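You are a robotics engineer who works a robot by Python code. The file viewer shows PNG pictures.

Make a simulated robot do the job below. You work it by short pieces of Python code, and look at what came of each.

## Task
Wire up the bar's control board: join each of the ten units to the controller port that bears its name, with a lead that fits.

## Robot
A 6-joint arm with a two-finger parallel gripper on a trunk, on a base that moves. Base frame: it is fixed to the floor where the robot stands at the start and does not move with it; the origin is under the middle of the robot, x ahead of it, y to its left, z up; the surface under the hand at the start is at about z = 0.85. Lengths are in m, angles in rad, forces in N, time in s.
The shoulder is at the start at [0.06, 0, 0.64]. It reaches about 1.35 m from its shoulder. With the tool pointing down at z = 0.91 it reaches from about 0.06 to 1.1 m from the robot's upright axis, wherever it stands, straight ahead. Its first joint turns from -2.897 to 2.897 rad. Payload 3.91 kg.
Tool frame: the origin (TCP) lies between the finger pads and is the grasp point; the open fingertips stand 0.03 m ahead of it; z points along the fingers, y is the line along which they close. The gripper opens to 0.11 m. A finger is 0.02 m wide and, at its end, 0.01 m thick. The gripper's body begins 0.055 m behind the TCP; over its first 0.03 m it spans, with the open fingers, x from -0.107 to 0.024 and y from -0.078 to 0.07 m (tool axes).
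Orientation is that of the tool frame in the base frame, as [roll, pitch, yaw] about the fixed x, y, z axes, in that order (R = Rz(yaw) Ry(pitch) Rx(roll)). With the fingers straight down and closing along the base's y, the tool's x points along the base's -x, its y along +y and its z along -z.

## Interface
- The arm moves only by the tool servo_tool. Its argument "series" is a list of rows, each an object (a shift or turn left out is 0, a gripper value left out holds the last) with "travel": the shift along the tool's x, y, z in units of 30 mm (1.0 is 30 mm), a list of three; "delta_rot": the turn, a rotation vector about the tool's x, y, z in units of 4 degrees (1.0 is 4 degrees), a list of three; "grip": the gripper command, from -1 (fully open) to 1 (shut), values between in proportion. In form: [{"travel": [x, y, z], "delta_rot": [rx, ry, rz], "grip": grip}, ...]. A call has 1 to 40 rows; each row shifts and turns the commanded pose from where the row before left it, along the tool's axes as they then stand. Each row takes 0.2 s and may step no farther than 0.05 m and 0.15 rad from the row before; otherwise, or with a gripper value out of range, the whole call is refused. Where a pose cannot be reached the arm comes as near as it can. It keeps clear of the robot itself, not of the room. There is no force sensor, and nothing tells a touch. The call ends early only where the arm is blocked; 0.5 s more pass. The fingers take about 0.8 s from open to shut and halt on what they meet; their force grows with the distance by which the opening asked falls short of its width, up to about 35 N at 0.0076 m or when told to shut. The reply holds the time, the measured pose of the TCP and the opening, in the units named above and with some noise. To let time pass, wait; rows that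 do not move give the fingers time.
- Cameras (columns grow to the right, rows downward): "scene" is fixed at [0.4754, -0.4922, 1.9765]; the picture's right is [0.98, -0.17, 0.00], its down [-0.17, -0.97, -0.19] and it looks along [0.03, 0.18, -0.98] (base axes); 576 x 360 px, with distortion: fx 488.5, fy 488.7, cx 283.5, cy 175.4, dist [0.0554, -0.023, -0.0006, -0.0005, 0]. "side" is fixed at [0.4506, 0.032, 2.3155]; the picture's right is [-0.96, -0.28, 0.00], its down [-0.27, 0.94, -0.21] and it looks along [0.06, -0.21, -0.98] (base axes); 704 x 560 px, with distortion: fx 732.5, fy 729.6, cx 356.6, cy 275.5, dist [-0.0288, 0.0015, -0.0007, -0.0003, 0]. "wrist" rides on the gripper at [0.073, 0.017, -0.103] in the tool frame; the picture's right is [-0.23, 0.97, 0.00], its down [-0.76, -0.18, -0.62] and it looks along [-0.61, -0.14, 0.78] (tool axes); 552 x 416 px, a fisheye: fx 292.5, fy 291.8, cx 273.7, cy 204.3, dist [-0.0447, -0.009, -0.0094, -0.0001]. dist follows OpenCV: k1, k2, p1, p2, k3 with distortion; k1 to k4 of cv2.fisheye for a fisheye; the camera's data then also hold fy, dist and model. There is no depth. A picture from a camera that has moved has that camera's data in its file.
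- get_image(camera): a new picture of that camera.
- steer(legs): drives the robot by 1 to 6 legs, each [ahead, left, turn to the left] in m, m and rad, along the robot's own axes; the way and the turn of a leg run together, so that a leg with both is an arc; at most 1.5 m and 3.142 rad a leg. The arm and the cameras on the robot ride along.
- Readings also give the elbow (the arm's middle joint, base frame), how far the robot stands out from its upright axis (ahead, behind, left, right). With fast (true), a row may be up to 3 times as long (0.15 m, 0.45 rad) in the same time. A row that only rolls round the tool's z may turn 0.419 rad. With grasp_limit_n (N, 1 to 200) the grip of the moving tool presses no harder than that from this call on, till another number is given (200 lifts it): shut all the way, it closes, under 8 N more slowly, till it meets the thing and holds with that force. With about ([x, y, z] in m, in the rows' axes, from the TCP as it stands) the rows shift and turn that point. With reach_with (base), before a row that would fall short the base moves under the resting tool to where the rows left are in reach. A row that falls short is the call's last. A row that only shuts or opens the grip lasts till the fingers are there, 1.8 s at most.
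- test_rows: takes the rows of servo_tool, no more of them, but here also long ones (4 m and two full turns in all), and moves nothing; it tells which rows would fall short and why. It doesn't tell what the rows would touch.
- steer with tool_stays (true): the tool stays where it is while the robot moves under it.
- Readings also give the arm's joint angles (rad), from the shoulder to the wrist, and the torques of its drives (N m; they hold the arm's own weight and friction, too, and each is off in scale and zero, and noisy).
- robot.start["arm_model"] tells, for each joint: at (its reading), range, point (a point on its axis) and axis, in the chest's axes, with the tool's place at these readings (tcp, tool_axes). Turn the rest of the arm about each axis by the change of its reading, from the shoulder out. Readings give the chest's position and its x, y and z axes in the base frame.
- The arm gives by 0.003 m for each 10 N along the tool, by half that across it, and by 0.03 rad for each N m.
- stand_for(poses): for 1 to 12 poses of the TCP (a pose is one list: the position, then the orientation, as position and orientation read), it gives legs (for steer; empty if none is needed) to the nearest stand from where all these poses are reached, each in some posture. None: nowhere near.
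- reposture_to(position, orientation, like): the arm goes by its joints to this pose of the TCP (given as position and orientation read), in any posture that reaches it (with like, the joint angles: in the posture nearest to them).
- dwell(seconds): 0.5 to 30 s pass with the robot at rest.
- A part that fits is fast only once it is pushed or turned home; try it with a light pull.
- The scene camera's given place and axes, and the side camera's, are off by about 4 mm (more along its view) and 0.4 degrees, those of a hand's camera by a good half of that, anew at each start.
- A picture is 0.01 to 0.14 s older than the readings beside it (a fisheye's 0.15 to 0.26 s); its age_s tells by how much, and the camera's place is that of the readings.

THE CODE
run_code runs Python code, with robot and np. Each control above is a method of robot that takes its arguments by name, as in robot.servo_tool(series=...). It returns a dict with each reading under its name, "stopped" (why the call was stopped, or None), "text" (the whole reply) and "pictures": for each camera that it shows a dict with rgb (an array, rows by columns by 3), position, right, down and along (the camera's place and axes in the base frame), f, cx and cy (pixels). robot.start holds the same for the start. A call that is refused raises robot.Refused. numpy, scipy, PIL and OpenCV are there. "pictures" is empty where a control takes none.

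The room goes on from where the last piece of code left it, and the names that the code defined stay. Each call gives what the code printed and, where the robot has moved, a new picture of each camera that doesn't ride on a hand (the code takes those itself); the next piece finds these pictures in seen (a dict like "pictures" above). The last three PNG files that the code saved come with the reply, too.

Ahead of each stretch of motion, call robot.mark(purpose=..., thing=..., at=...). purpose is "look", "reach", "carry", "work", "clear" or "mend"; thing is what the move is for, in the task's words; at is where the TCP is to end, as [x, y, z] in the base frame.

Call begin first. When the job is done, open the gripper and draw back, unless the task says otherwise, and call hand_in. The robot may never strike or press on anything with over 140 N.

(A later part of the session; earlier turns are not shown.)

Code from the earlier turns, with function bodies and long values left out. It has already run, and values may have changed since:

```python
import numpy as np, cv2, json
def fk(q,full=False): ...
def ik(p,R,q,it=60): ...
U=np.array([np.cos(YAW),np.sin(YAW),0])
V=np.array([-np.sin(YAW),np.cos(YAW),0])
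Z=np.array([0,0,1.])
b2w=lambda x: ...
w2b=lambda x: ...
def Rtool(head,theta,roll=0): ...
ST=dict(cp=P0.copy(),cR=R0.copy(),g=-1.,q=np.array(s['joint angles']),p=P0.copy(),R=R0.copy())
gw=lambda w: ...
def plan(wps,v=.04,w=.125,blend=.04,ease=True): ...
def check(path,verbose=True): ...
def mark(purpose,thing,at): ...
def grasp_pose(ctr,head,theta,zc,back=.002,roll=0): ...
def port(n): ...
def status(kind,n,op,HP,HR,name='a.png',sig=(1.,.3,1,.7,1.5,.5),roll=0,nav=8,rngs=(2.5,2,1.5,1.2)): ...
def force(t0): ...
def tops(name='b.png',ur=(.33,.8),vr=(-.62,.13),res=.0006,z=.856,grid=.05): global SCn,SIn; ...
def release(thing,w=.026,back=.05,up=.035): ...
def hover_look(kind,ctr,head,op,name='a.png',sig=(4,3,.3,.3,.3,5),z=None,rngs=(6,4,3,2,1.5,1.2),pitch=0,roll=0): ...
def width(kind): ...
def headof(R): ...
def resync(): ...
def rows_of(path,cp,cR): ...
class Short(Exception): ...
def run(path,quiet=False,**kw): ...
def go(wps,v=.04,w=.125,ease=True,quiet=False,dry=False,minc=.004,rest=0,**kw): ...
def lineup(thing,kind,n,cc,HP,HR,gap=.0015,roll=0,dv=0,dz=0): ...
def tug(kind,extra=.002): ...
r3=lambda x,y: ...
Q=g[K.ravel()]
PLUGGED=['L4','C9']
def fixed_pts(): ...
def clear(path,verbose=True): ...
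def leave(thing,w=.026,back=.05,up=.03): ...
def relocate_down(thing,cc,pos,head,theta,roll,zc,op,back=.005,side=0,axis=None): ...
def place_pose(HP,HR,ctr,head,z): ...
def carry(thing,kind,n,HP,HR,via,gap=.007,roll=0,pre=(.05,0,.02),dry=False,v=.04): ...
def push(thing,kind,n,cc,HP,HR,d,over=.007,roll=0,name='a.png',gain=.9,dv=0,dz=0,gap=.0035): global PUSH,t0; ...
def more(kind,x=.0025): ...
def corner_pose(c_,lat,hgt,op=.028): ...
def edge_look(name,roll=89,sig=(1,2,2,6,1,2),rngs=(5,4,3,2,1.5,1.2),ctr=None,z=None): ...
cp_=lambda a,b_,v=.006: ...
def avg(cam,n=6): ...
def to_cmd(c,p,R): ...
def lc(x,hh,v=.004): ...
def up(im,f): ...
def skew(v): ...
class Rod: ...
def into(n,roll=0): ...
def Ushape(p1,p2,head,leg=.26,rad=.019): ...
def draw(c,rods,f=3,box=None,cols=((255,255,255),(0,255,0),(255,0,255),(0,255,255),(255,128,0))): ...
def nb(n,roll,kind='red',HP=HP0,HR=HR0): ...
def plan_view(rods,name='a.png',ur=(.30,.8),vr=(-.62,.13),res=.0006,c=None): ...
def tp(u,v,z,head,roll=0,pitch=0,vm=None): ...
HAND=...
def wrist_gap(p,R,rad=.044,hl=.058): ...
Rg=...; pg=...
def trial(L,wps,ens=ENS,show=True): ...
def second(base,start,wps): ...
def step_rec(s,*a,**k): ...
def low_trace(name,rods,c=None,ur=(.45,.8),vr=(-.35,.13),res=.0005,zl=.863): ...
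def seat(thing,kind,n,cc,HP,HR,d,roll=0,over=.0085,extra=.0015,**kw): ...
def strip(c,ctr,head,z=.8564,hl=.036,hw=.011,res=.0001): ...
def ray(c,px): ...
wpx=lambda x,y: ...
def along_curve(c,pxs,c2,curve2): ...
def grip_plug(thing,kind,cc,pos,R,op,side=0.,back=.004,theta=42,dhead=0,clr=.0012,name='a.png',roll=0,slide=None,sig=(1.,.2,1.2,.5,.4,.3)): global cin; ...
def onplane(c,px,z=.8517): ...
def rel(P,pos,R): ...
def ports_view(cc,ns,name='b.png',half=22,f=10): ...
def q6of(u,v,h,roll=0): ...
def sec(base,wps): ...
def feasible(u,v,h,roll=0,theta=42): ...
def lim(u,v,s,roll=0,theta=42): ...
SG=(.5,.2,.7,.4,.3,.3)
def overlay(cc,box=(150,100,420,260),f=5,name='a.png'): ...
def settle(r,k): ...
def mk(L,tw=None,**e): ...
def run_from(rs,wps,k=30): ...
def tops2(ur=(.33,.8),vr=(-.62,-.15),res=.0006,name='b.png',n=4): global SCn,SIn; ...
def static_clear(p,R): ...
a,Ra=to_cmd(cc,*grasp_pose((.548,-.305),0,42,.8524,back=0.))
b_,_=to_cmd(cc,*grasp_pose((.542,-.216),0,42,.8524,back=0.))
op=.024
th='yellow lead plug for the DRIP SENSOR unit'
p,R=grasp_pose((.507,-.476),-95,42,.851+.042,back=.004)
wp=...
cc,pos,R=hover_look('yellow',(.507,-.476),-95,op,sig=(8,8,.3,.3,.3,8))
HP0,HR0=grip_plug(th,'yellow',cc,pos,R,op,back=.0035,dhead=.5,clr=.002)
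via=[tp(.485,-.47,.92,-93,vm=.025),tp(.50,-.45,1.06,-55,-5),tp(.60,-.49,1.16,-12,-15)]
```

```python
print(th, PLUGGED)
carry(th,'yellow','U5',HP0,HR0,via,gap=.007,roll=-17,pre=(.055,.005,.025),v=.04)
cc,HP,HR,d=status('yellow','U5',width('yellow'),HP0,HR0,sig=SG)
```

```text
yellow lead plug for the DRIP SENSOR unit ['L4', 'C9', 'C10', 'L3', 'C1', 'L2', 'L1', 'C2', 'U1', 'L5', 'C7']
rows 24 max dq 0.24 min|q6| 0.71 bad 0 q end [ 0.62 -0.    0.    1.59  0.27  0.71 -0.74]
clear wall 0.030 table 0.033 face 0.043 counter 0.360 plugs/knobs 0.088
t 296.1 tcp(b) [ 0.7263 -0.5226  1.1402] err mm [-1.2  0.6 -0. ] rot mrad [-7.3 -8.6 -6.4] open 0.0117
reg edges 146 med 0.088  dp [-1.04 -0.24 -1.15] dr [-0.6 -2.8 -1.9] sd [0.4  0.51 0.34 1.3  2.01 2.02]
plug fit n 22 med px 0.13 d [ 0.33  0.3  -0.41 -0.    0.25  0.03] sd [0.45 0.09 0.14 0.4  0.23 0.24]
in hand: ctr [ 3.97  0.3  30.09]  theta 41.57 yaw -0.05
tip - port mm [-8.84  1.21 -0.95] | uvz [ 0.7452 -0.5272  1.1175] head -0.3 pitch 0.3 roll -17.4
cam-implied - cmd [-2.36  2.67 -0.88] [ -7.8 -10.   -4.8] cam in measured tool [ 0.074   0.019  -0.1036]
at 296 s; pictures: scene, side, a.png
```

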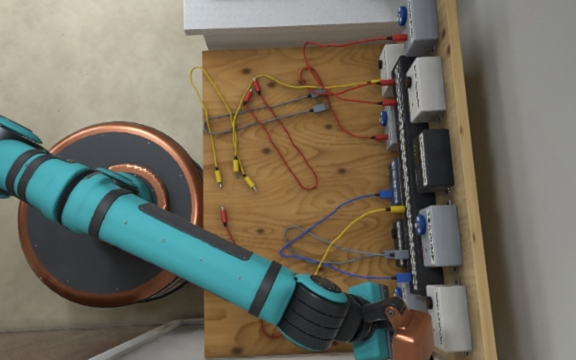

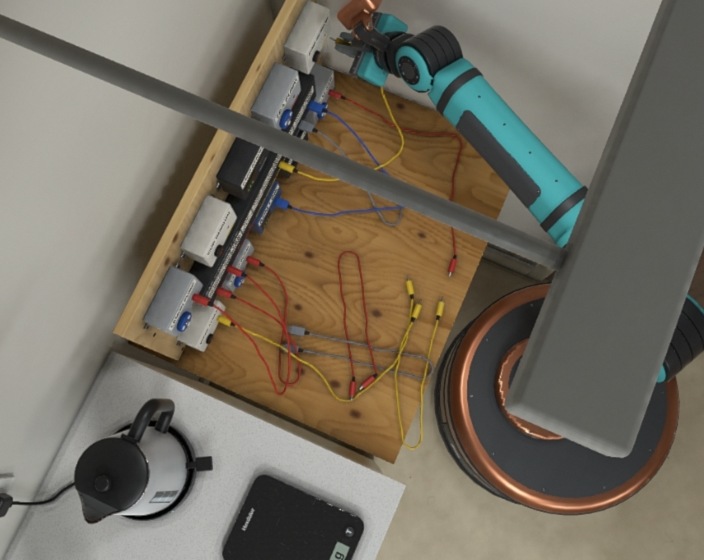

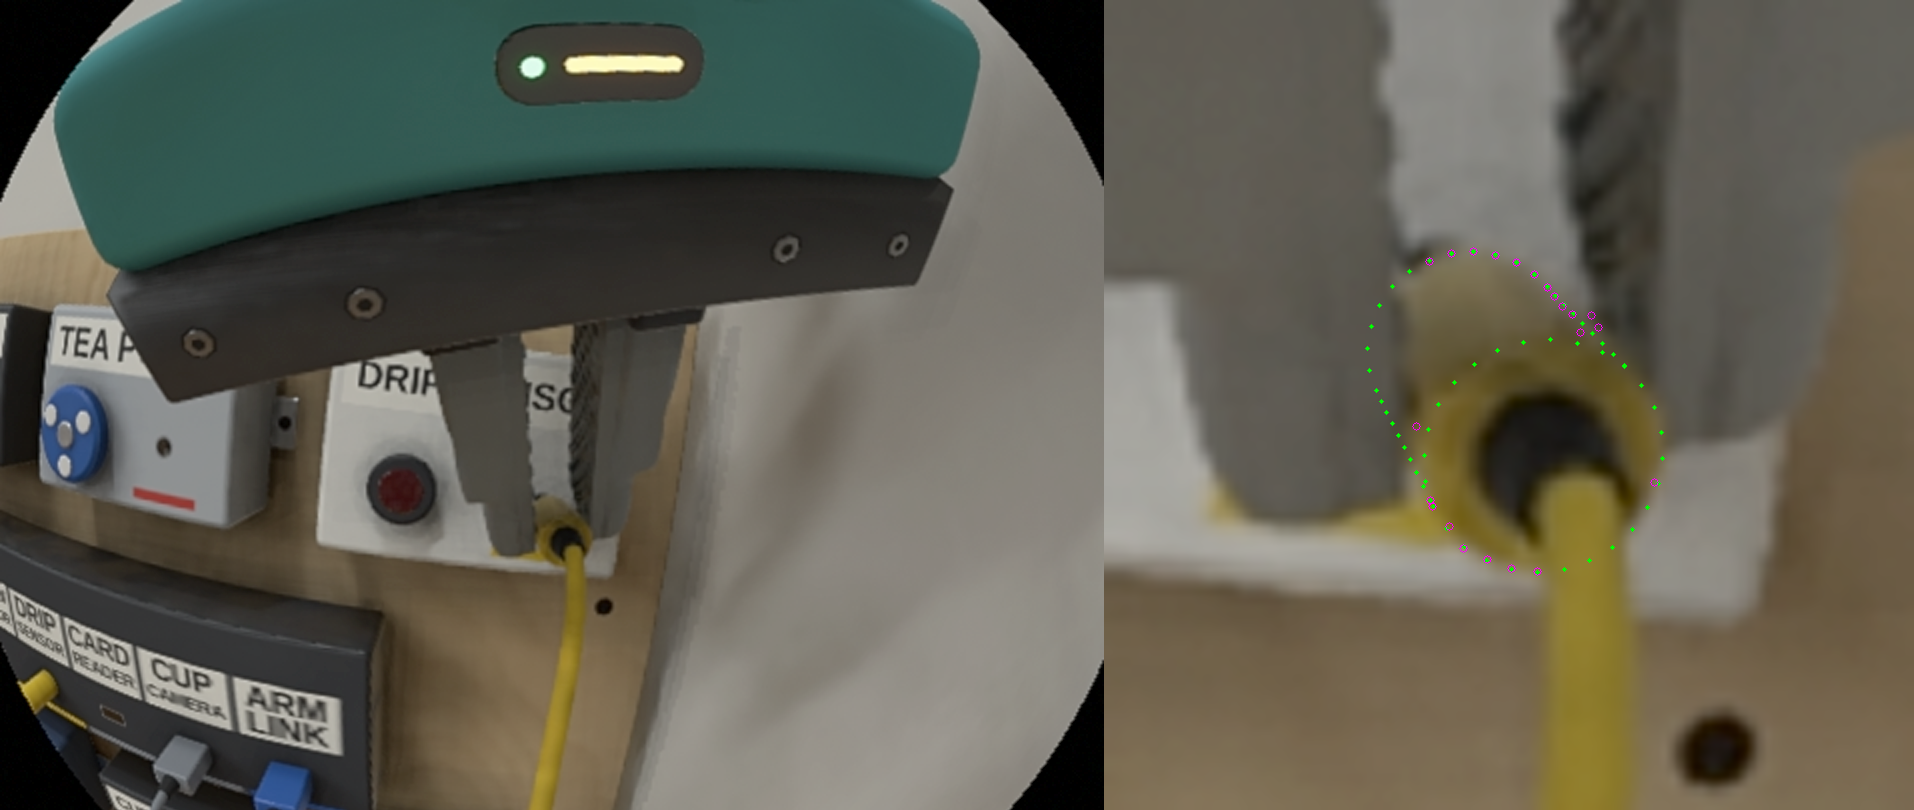

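```python
ok=seat(th,'yellow','U5',cc,HP,HR,d,roll=-17,over=.009,gap=.003); print(ok)
```

```text
reg edges 148 med 0.093  dp [-1.56  0.86 -3.03] dr [ 0.9 -5.7  1.3] sd [0.32 0.39 0.24 1.08 1.64 1.73]
plug fit n 23 med px 0.20 d [-0.25 -0.19 -0.04  0.   -0.14 -0.16] sd [0.38 0.09 0.12 0.4  0.3  0.25]
in hand: ctr [ 4.16  0.11 29.93]  theta 41.71 yaw -0.21
tip - port mm [15.29  0.12  0.11] | uvz [ 0.7693 -0.5286  1.1192] head 0.2 pitch -1.0 roll -16.7
cam-implied - cmd [-9.39  2.48  0.28] [-3.3 11.1  1.4] cam in measured tool [ 0.0765  0.0173 -0.1046]
body front to face mm -1.3  lag mm 7.0 force [18.8 -3.6  4.8]
light pull: hand came back -1.3 mm force [-2.6  0.7  1.7]
True
at 300 s; pictures: scene, side, a.png
```

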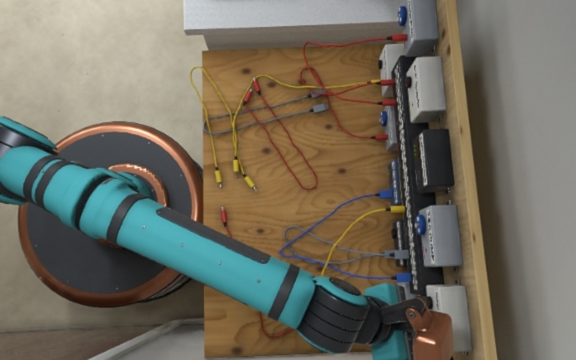

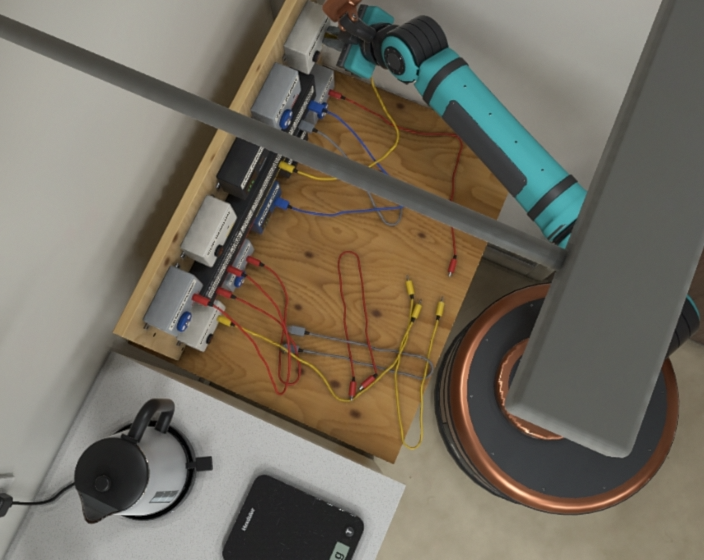

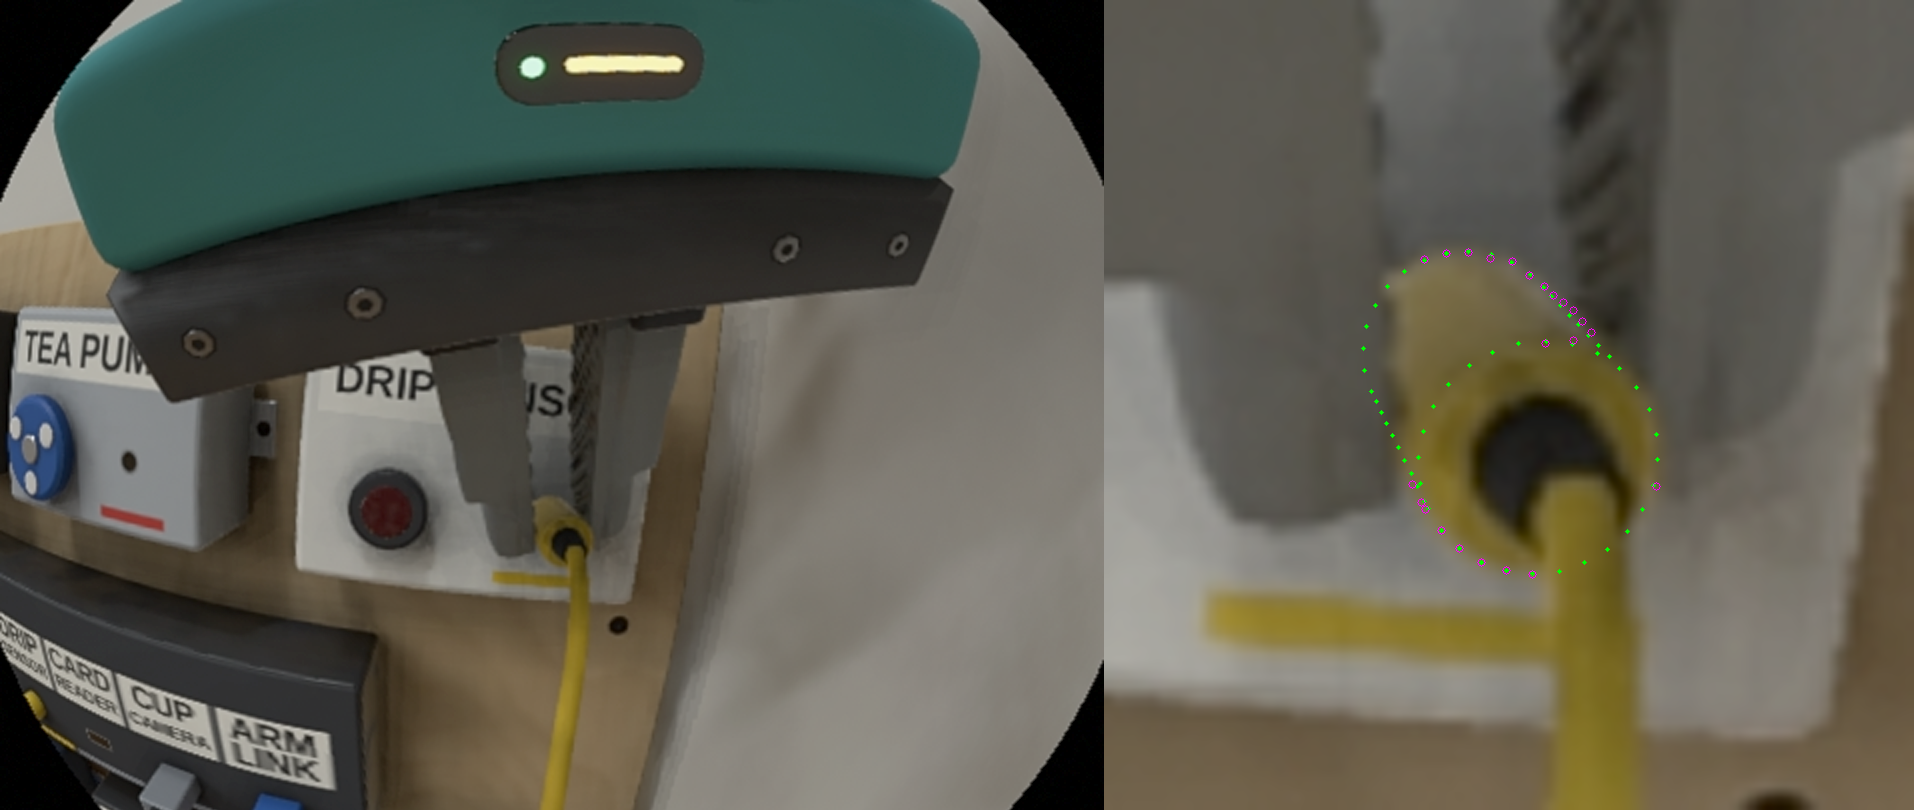

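```python
PLUGGED.append('U5')
import inspect
tops('b.png',(.33,.83),(-.62,.18),.0007)
```

```text
at 300 s; pictures: b.png
```

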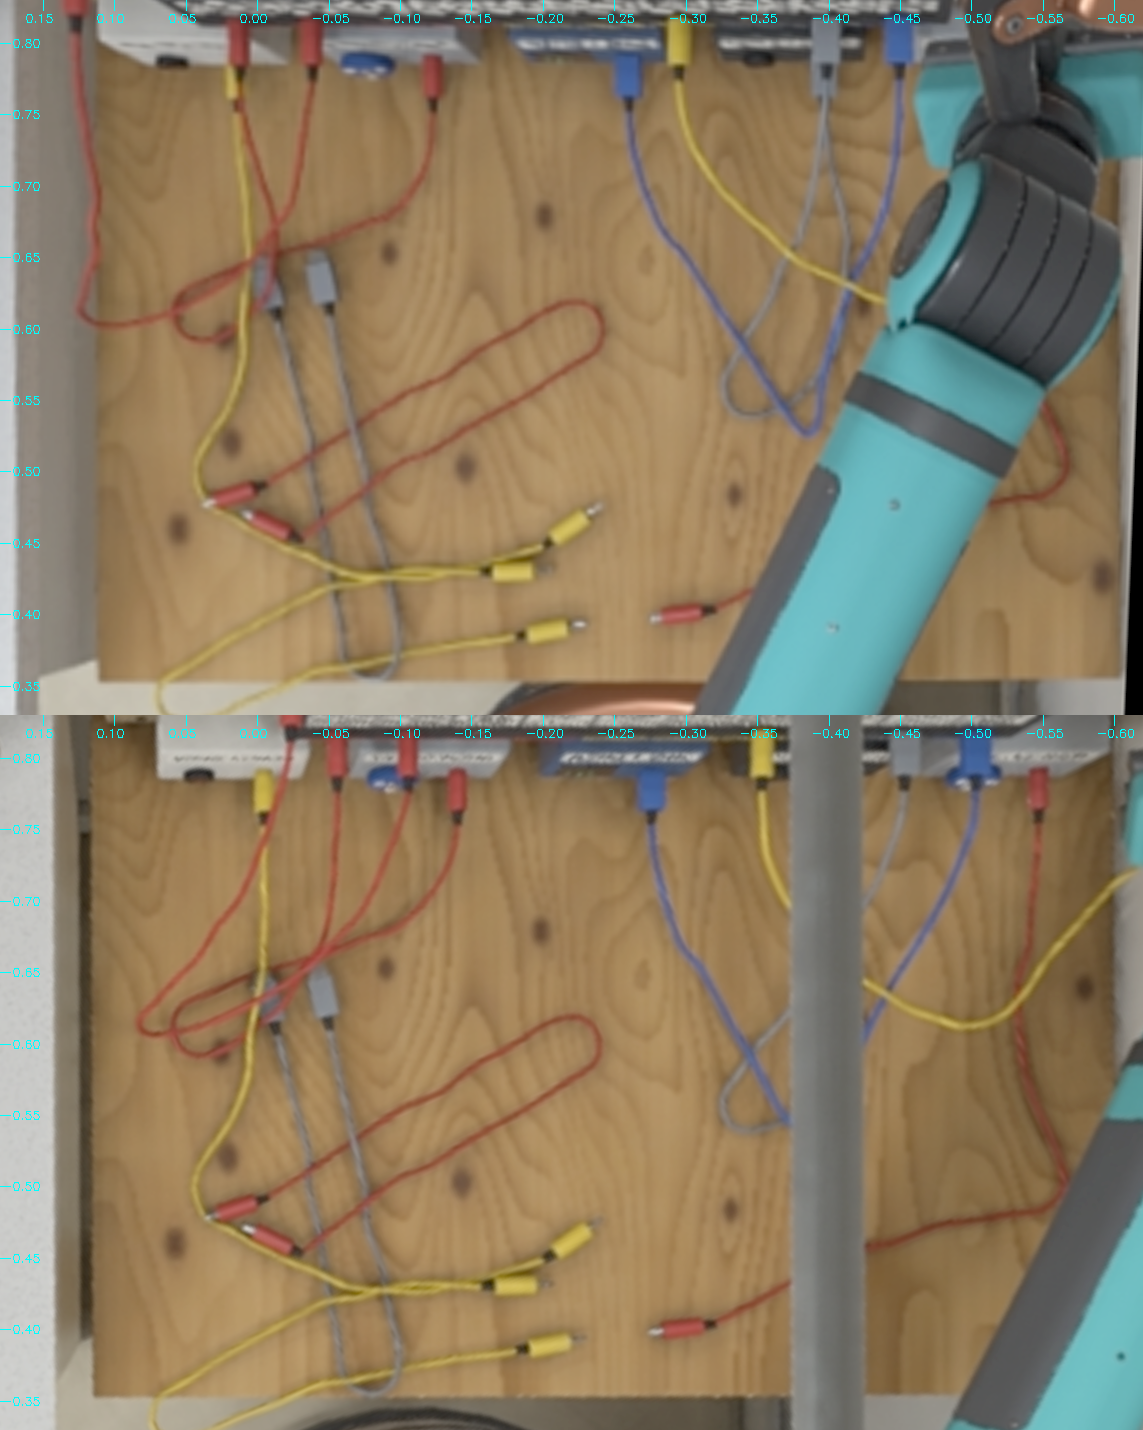

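```python
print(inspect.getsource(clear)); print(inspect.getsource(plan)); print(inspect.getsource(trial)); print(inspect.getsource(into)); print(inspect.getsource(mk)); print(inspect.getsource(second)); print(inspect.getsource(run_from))
p,R=grasp_pose((.399,-.296),96,42,.851+.038,back=.004)
pb=ST['cp']-U*.05+Z*.03
wv=[(pb,ST['cR'],None),(b2w([.60,-.44,1.16]),Rtool(20,42),None),(b2w([.44,-.33,1.03]),Rtool(80,42),None),(p,R,None,.03)]
go(wv,dry=True)
print(lim(.399,-.296,1))
```

```text
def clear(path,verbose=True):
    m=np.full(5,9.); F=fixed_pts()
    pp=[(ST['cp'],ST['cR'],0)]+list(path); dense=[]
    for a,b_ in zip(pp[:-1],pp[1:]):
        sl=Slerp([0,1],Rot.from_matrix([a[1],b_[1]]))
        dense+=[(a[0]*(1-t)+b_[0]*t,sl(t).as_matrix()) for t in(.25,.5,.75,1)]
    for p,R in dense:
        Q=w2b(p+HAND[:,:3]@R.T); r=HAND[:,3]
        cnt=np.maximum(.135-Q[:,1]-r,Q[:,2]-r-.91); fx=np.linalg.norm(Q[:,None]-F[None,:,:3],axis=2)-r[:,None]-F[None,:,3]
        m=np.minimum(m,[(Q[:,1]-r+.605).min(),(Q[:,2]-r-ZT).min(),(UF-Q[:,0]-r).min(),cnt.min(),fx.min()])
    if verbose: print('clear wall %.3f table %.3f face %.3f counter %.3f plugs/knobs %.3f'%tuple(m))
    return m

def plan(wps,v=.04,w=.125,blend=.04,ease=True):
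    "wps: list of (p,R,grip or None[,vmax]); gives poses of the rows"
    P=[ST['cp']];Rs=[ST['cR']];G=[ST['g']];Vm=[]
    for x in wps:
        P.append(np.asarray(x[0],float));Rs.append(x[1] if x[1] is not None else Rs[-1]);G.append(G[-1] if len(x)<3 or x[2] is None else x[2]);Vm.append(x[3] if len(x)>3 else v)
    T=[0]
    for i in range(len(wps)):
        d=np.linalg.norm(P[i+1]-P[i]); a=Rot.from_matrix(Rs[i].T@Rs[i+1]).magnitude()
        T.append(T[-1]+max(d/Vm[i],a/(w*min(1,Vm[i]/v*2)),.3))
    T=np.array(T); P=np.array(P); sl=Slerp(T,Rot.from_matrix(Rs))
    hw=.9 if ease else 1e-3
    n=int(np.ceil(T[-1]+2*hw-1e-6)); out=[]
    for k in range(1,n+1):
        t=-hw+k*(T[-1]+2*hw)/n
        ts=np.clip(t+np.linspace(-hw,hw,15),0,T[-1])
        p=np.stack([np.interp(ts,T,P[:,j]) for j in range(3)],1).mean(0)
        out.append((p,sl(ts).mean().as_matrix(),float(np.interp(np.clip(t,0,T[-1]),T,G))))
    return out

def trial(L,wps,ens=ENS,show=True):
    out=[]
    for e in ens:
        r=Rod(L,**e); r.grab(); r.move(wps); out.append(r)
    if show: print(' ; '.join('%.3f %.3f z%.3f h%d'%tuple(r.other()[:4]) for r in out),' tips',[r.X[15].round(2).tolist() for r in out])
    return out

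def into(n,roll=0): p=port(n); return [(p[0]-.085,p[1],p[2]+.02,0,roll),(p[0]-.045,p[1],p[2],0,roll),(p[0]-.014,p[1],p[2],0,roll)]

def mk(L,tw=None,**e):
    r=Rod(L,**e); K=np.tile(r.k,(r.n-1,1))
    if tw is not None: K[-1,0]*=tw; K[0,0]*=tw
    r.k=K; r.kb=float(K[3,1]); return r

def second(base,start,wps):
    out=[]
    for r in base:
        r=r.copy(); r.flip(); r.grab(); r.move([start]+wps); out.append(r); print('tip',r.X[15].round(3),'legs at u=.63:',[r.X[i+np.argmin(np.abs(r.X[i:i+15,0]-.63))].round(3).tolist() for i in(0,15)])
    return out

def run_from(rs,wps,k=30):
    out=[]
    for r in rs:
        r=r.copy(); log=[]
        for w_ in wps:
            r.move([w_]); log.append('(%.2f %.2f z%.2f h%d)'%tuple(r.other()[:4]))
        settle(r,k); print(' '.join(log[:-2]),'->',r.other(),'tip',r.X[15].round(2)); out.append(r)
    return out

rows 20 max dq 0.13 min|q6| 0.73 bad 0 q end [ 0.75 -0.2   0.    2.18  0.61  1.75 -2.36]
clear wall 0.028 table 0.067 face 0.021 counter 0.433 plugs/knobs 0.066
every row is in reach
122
at 300 s; pictures: scene, side
```

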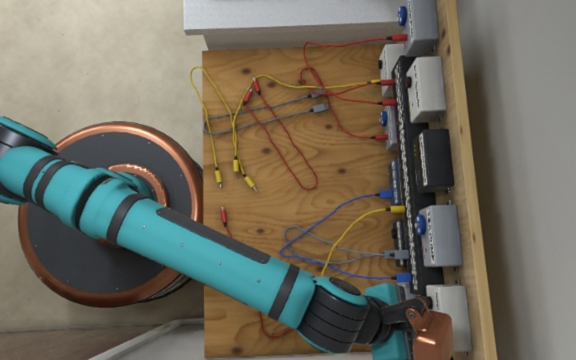

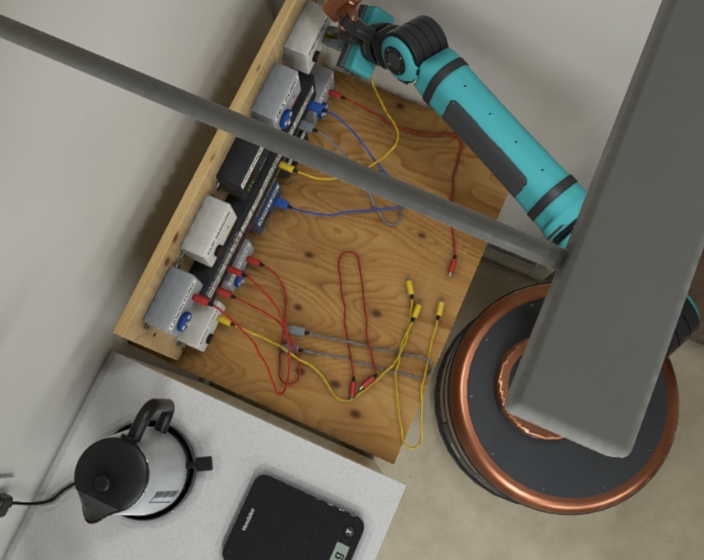

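```python
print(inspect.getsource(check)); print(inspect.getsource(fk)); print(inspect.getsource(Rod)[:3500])
print(HAND[:,:3].min(0),HAND[:,:3].max(0),HAND[:,3].max())
pg,Rg=grasp_pose((.399,-.296),96,42,.852,back=.004)
Q=w2b(pg+HAND[:,:3]@Rg.T); print((Q[:,1]-HAND[:,3]).min())
```

```text
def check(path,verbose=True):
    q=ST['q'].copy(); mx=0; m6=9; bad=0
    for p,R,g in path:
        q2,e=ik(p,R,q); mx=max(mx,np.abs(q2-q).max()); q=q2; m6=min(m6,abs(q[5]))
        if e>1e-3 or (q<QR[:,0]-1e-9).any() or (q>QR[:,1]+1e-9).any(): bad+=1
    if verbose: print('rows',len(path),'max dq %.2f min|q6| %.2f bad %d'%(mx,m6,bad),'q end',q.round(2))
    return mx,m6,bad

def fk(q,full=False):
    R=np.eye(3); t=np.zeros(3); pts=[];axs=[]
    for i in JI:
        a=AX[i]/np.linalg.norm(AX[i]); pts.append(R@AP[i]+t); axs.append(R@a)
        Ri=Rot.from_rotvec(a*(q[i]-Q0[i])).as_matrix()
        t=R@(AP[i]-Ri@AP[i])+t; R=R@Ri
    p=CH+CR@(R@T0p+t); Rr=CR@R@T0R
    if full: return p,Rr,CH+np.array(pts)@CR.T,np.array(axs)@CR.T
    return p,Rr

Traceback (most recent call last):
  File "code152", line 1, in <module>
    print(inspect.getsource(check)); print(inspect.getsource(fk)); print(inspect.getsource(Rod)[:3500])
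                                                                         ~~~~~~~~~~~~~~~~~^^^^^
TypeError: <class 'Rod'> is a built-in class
at 300 s; pictures: none, as the robot has not moved
```

```python
print(HAND[:,:3].min(0),HAND[:,:3].max(0),HAND[:,3].max())
pg,Rg=grasp_pose((.399,-.296),96,42,.852,back=.004)
Q=w2b(pg+HAND[:,:3]@Rg.T); print((Q[:,1]-HAND[:,3]).min())
def joints(wps):
    q=ST['q'].copy()
    for i,(p_,R_,g_) in enumerate(plan(wps)):
        q,e=ik(p_,R_,q)
        if i%3==0 or i==len(plan(wps))-1: print(i,w2b(fk(q,True)[2])[2:].round(2).tolist())
joints(wv+[(pg,Rg,None)])
```

```text
[-0.108 -0.088 -0.205] [ 0.095  0.056 -0.058] 0.067
-0.5340057802788458
0 [[0.1, -0.24, 1.23], [0.26, -0.32, 1.28], [0.59, -0.49, 1.28], [0.64, -0.5, 1.23]]
3 [[0.04, -0.2, 1.23], [0.19, -0.29, 1.29], [0.51, -0.49, 1.3], [0.56, -0.49, 1.26]]
6 [[0.0, -0.18, 1.23], [0.15, -0.28, 1.28], [0.45, -0.5, 1.28], [0.49, -0.47, 1.24]]
9 [[-0.01, -0.16, 1.23], [0.13, -0.27, 1.26], [0.42, -0.5, 1.24], [0.46, -0.46, 1.19]]
12 [[-0.02, -0.16, 1.23], [0.12, -0.27, 1.25], [0.42, -0.49, 1.2], [0.44, -0.45, 1.15]]
15 [[-0.02, -0.16, 1.23], [0.12, -0.26, 1.23], [0.41, -0.48, 1.14], [0.42, -0.43, 1.09]]
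18 [[-0.01, -0.17, 1.23], [0.14, -0.27, 1.2], [0.42, -0.47, 1.05], [0.41, -0.42, 1.01]]
20 [[0.0, -0.18, 1.23], [0.15, -0.28, 1.19], [0.42, -0.47, 1.02], [0.41, -0.42, 0.97]]
at 300 s; pictures: none, as the robot has not moved
```

```python
leave(th,.023)
th='red lead plug for the ICE AUGER controller port'
mark('reach',th,p-Z*.036); go(wv[1:],rest=2)
cc,pos,R=hover_look('red',(.399,-.296),96,.023,sig=(4,4,.3,.3,.3,6))
```

```text
opening 0.0227 t 301.1 None
rows 20 max dq 0.12 min|q6| 0.80 bad 0 q end [ 0.75 -0.2   0.    2.18  0.61  1.75 -2.36]
clear wall 0.028 table 0.067 face 0.070 counter 0.433 plugs/knobs 0.123
t 307.4 tcp(b) [ 0.4034 -0.3154  0.9137] err mm [ 2.3  0.1 -2.8] rot mrad [-4.1 -6.3  4.6] open 0.0227
reg wood 9268 ncc 0.53  dp [-0.06 -0.67 -0.33] dr [ 5.2  0.1 -1.1] sd [0.31 0.28 0.2  0.58 0.71 1.33]
cam-implied - cmd [ 2.48  1.46 -3.26] [ 0.8 -8.   2.2] cam in measured tool [ 0.0728  0.0169 -0.1013]
plug fit n 54 med px 0.15 d [ 0.65 -1.59 -0.55  0.   -0.12  0.97] sd [0.54 0.06 0.24 0.3  0.21 0.21]
uvz [ 0.4005 -0.2952  0.8556] head 97.0 pitch 0.1 roll -0.0
at 307 s; pictures: scene, side, a.png
```

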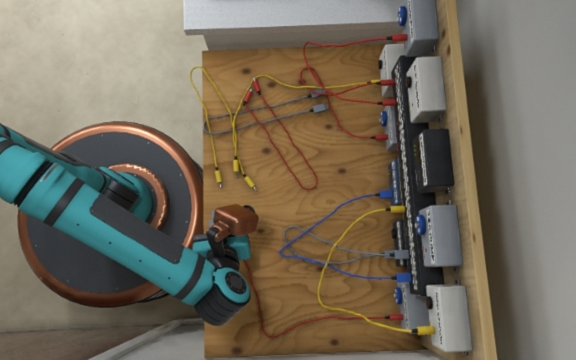

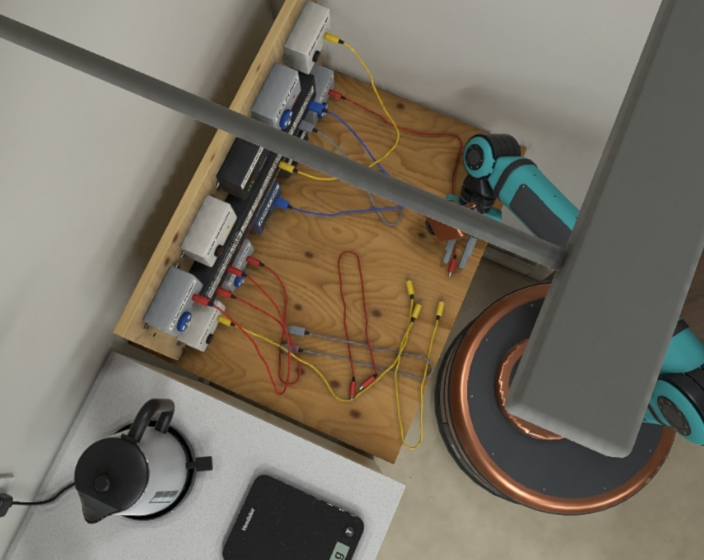

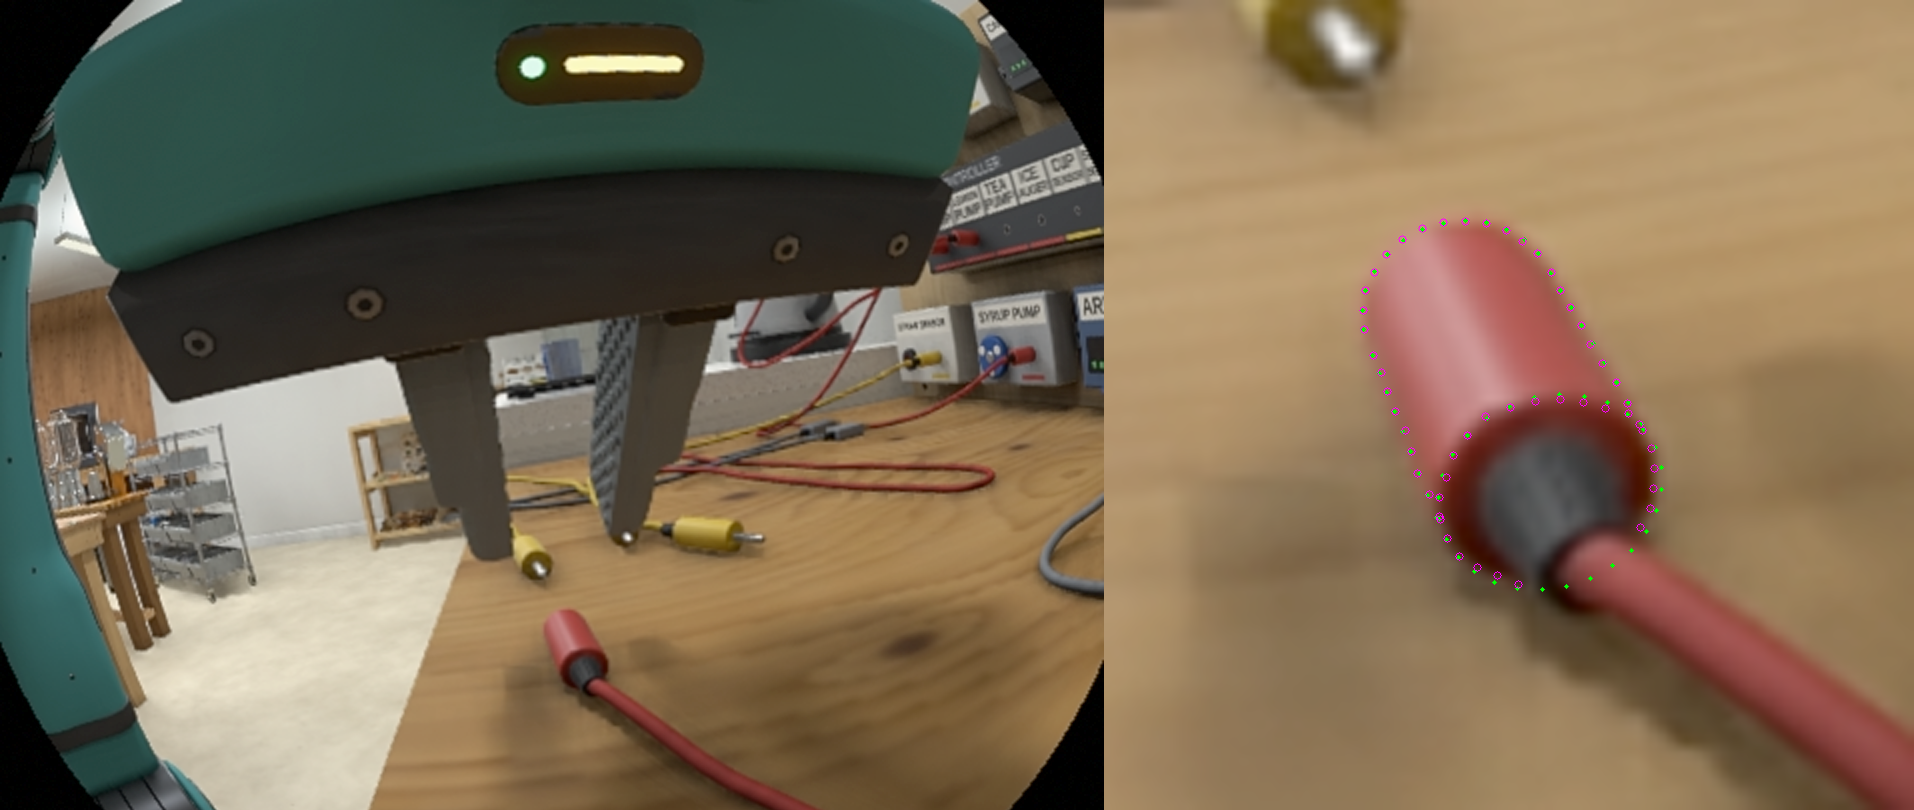

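```python
HP0,HR0=grip_plug(th,'red',cc,pos,R,.023,side=0,back=.0035,dhead=0,clr=.002)
tops('b.png',(.33,.83),(-.62,.18),.0007)
```

```text
opening 0.0115 t 309.1 None
plug fit n 29 med px 0.11 d [ 1.32  0.12 -0.07 -0.   -0.09  0.02] sd [0.75 0.1  0.18 0.5  0.24 0.23]
in hand: ctr [ 4.23  0.12 31.28]  theta 42.19 yaw 0.02
expected [ 5.1  0.  30.3]
at 309 s; pictures: scene, side, a.png, b.png
```

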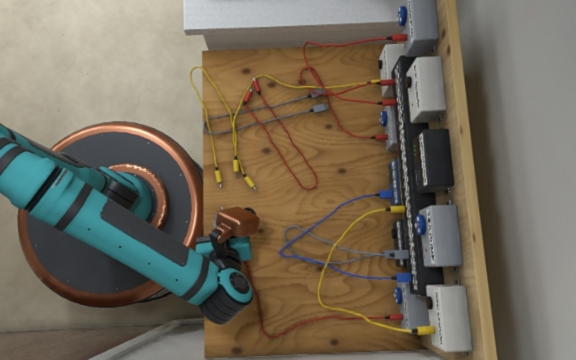

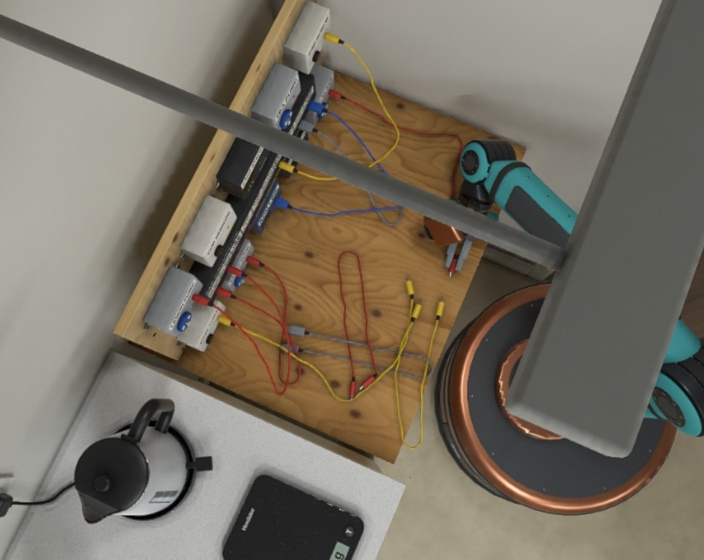

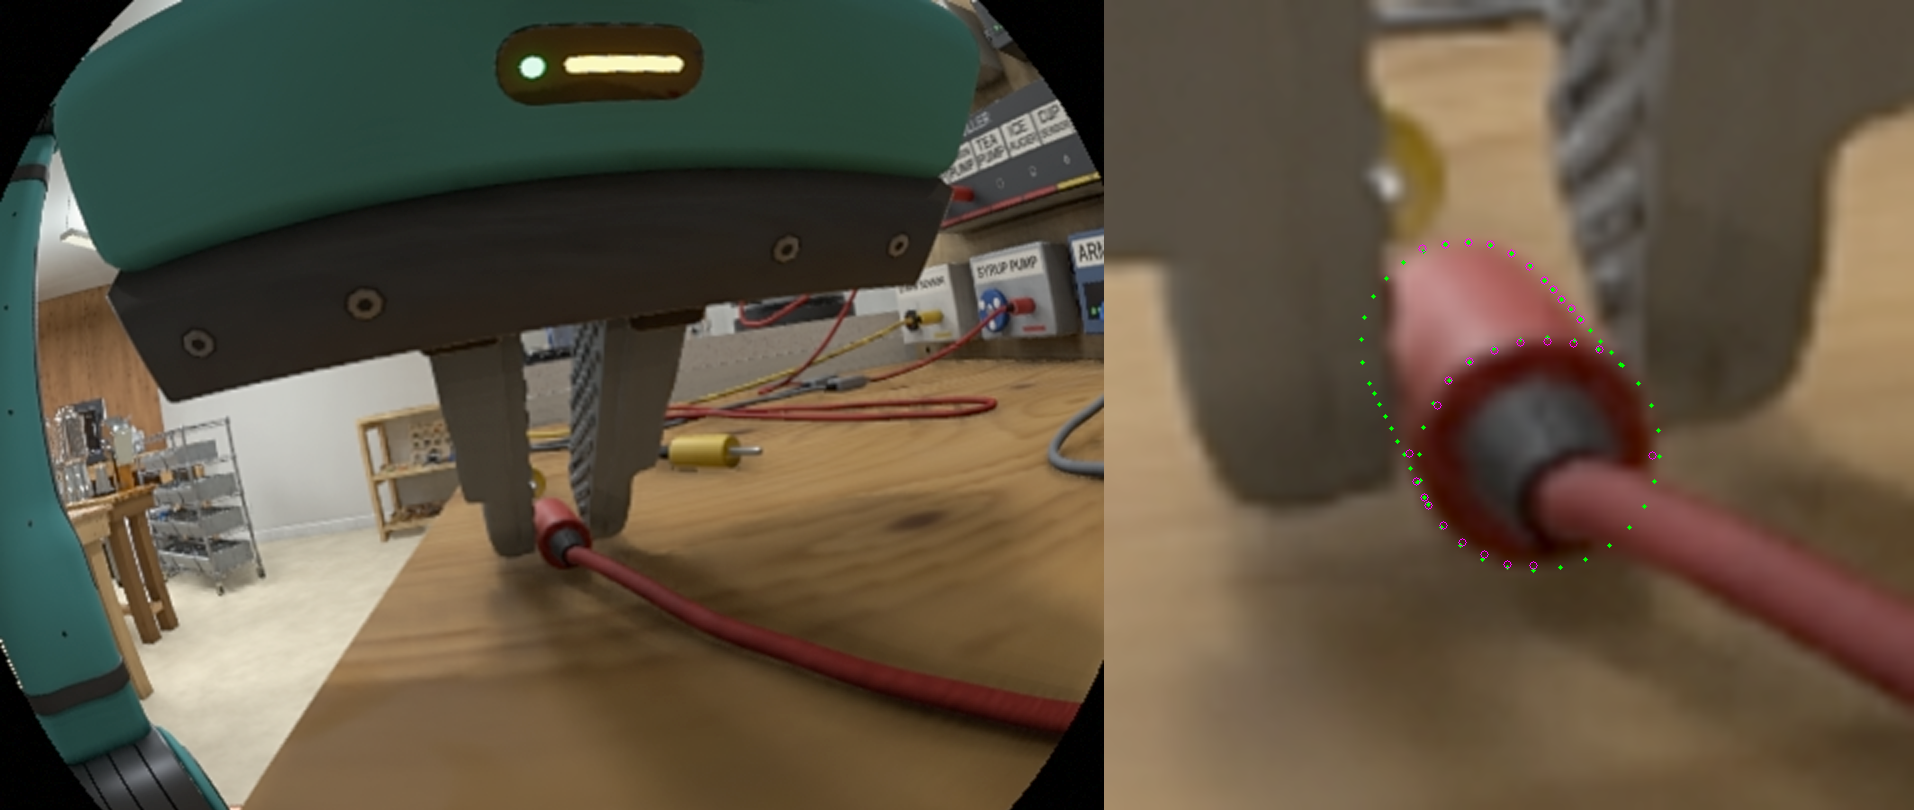

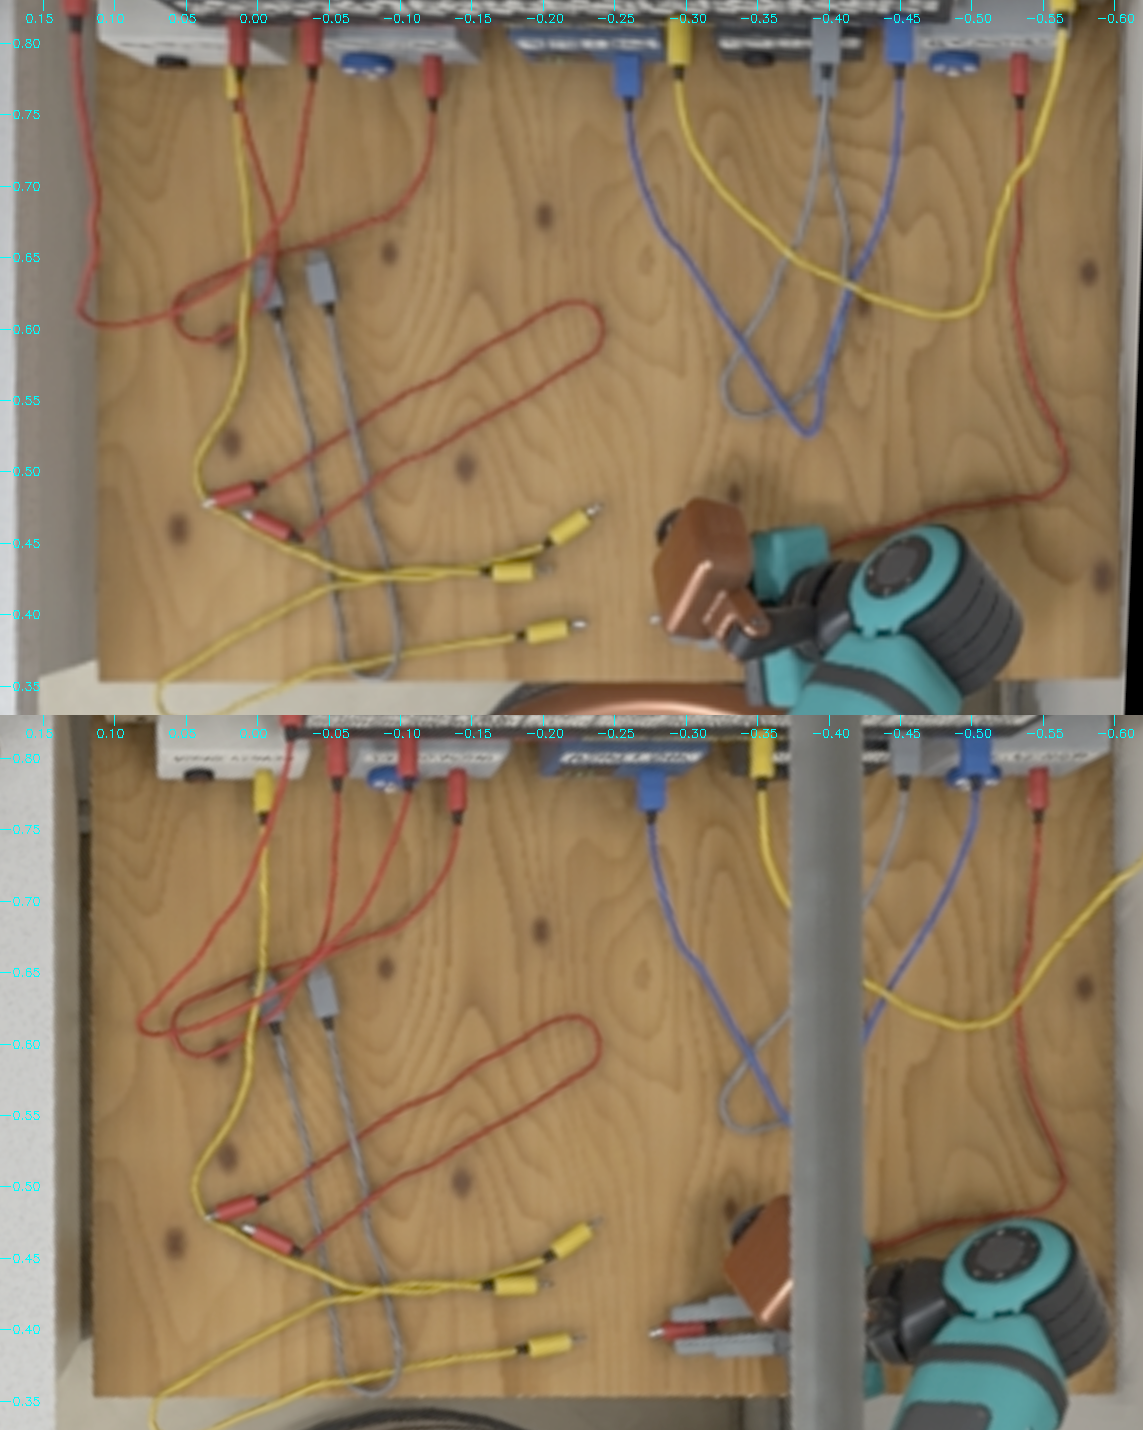

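```python
L=Ushape((.72,-.528),(.72,-.495),0,leg=.265)
base=[]
for e in ({'Lg':.085,'Wp':.3,'mu':.35},{'Lg':.095,'Wp':.3,'mu':.4}):
    r=Rod(L,**e); r.grab(); r.move([(.768,-.528,.896,0)]); r.flip(); r.grab()
    r.move([(.65,-.40,.88,20),(.5,-.3,.88,70),(.4005,-.295,.857,97)]); base.append(r); print(r.L,r.X[15].round(3))
def hv(r,vs=(-.45,-.42,-.385,-.35,-.3,-.25)):
    X=r.X; o=[]
    for v_ in vs:
        i=np.where((X[:-1,1]-v_)*(X[1:,1]-v_)<=0)[0]
        if len(i): j=i[0]; t=(v_-X[j,1])/(X[j+1,1]-X[j,1]); q=X[j]+(X[j+1]-X[j])*t; o.append('%.2f:(%.3f %.3f)'%(v_,q[0],q[2]))
    return ' '.join(o)
W=[(.41,-.29,.95,90),(.44,-.27,1.10,70),(.50,-.23,1.12,50),(.57,-.19,1.11,30),(.64,-.175,1.06,10)]+into('C4')
for r in base:
    r=r.copy()
    for w_ in W:
        r.move([w_]); print(np.round(w_[:3],2),'dist %.3f'%np.linalg.norm(r.X[1]-r.X[-2]),hv(r))
    print()
plan_view(base+[r],'a.png')
```

```text
0.5896779105133915 [ 0.489 -0.57   0.852]
0.5896779105133915 [ 0.489 -0.57   0.852]
[ 0.41 -0.29  0.95] dist 0.400 -0.45:(0.465 0.870) -0.42:(0.451 0.886) -0.39:(0.433 0.910) -0.35:(0.418 0.935) -0.30:(0.410 0.950)
[ 0.44 -0.27  1.1 ] dist 0.439 -0.45:(0.587 0.883) -0.42:(0.509 0.878) -0.39:(0.478 0.967) -0.35:(0.445 1.038) -0.30:(0.431 1.096)
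[ 0.5  -0.23  1.12] dist 0.440 -0.45:(0.626 0.890) -0.42:(0.590 0.895) -0.39:(0.531 0.893) -0.35:(0.512 0.972) -0.30:(0.481 1.065) -0.25:(0.484 1.119)
[ 0.57 -0.19  1.11] dist 0.433 -0.45:(0.655 0.885) -0.42:(0.633 0.887) -0.39:(0.603 0.889) -0.35:(0.566 0.885) -0.30:(0.548 0.978) -0.25:(0.531 1.055)
[ 0.64 -0.18  1.06] dist 0.406 -0.45:(0.661 0.871) -0.42:(0.644 0.868) -0.39:(0.622 0.866) -0.35:(0.592 0.854) -0.30:(0.588 0.885) -0.25:(0.585 0.963)
[ 0.7  -0.18  1.01] dist 0.379 -0.45:(0.658 0.862) -0.42:(0.639 0.857) -0.39:(0.609 0.855) -0.35:(0.569 0.852) -0.30:(0.595 0.875) -0.25:(0.616 0.921)
[ 0.74 -0.18  1.  ] dist 0.368 -0.45:(0.659 0.860) -0.42:(0.641 0.855) -0.39:(0.613 0.853) -0.35:(0.574 0.852) -0.30:(0.606 0.870) -0.25:(0.641 0.911)
[ 0.77 -0.18  1.  ] dist 0.367 -0.45:(0.666 0.860) -0.42:(0.652 0.855) -0.39:(0.632 0.853) -0.35:(0.597 0.852) -0.30:(0.613 0.862) -0.25:(0.664 0.908)

[ 0.41 -0.29  0.95] dist 0.400 -0.45:(0.465 0.876) -0.42:(0.451 0.892) -0.39:(0.433 0.915) -0.35:(0.418 0.937) -0.30:(0.410 0.950)
[ 0.44 -0.27  1.1 ] dist 0.441 -0.45:(0.561 0.891) -0.42:(0.493 0.892) -0.39:(0.478 0.972) -0.35:(0.445 1.042) -0.30:(0.431 1.096)
[ 0.5  -0.23  1.12] dist 0.440 -0.45:(0.610 0.902) -0.42:(0.568 0.904) -0.39:(0.520 0.899) -0.35:(0.517 0.958) -0.30:(0.483 1.061) -0.25:(0.484 1.119)
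[ 0.57 -0.19  1.11] dist 0.434 -0.45:(0.642 0.896) -0.42:(0.618 0.899) -0.39:(0.586 0.898) -0.35:(0.556 0.891) -0.30:(0.555 0.965) -0.25:(0.533 1.051)
[ 0.64 -0.18  1.06] dist 0.406 -0.45:(0.658 0.876) -0.42:(0.640 0.873) -0.39:(0.618 0.868) -0.35:(0.588 0.854) -0.30:(0.586 0.894) -0.25:(0.583 0.970)
[ 0.7  -0.18  1.01] dist 0.379 -0.45:(0.654 0.869) -0.42:(0.634 0.865) -0.39:(0.603 0.860) -0.35:(0.565 0.852) -0.30:(0.592 0.885) -0.25:(0.612 0.932)
[ 0.74 -0.18  1.  ] dist 0.368 -0.45:(0.657 0.867) -0.42:(0.638 0.862) -0.39:(0.610 0.858) -0.35:(0.572 0.852) -0.30:(0.604 0.876) -0.25:(0.638 0.919)
[ 0.77 -0.18  1.  ] dist 0.366 -0.45:(0.664 0.867) -0.42:(0.649 0.862) -0.39:(0.629 0.859) -0.35:(0.595 0.853) -0.30:(0.610 0.867) -0.25:(0.661 0.916)
at 309 s; pictures: a.png
```

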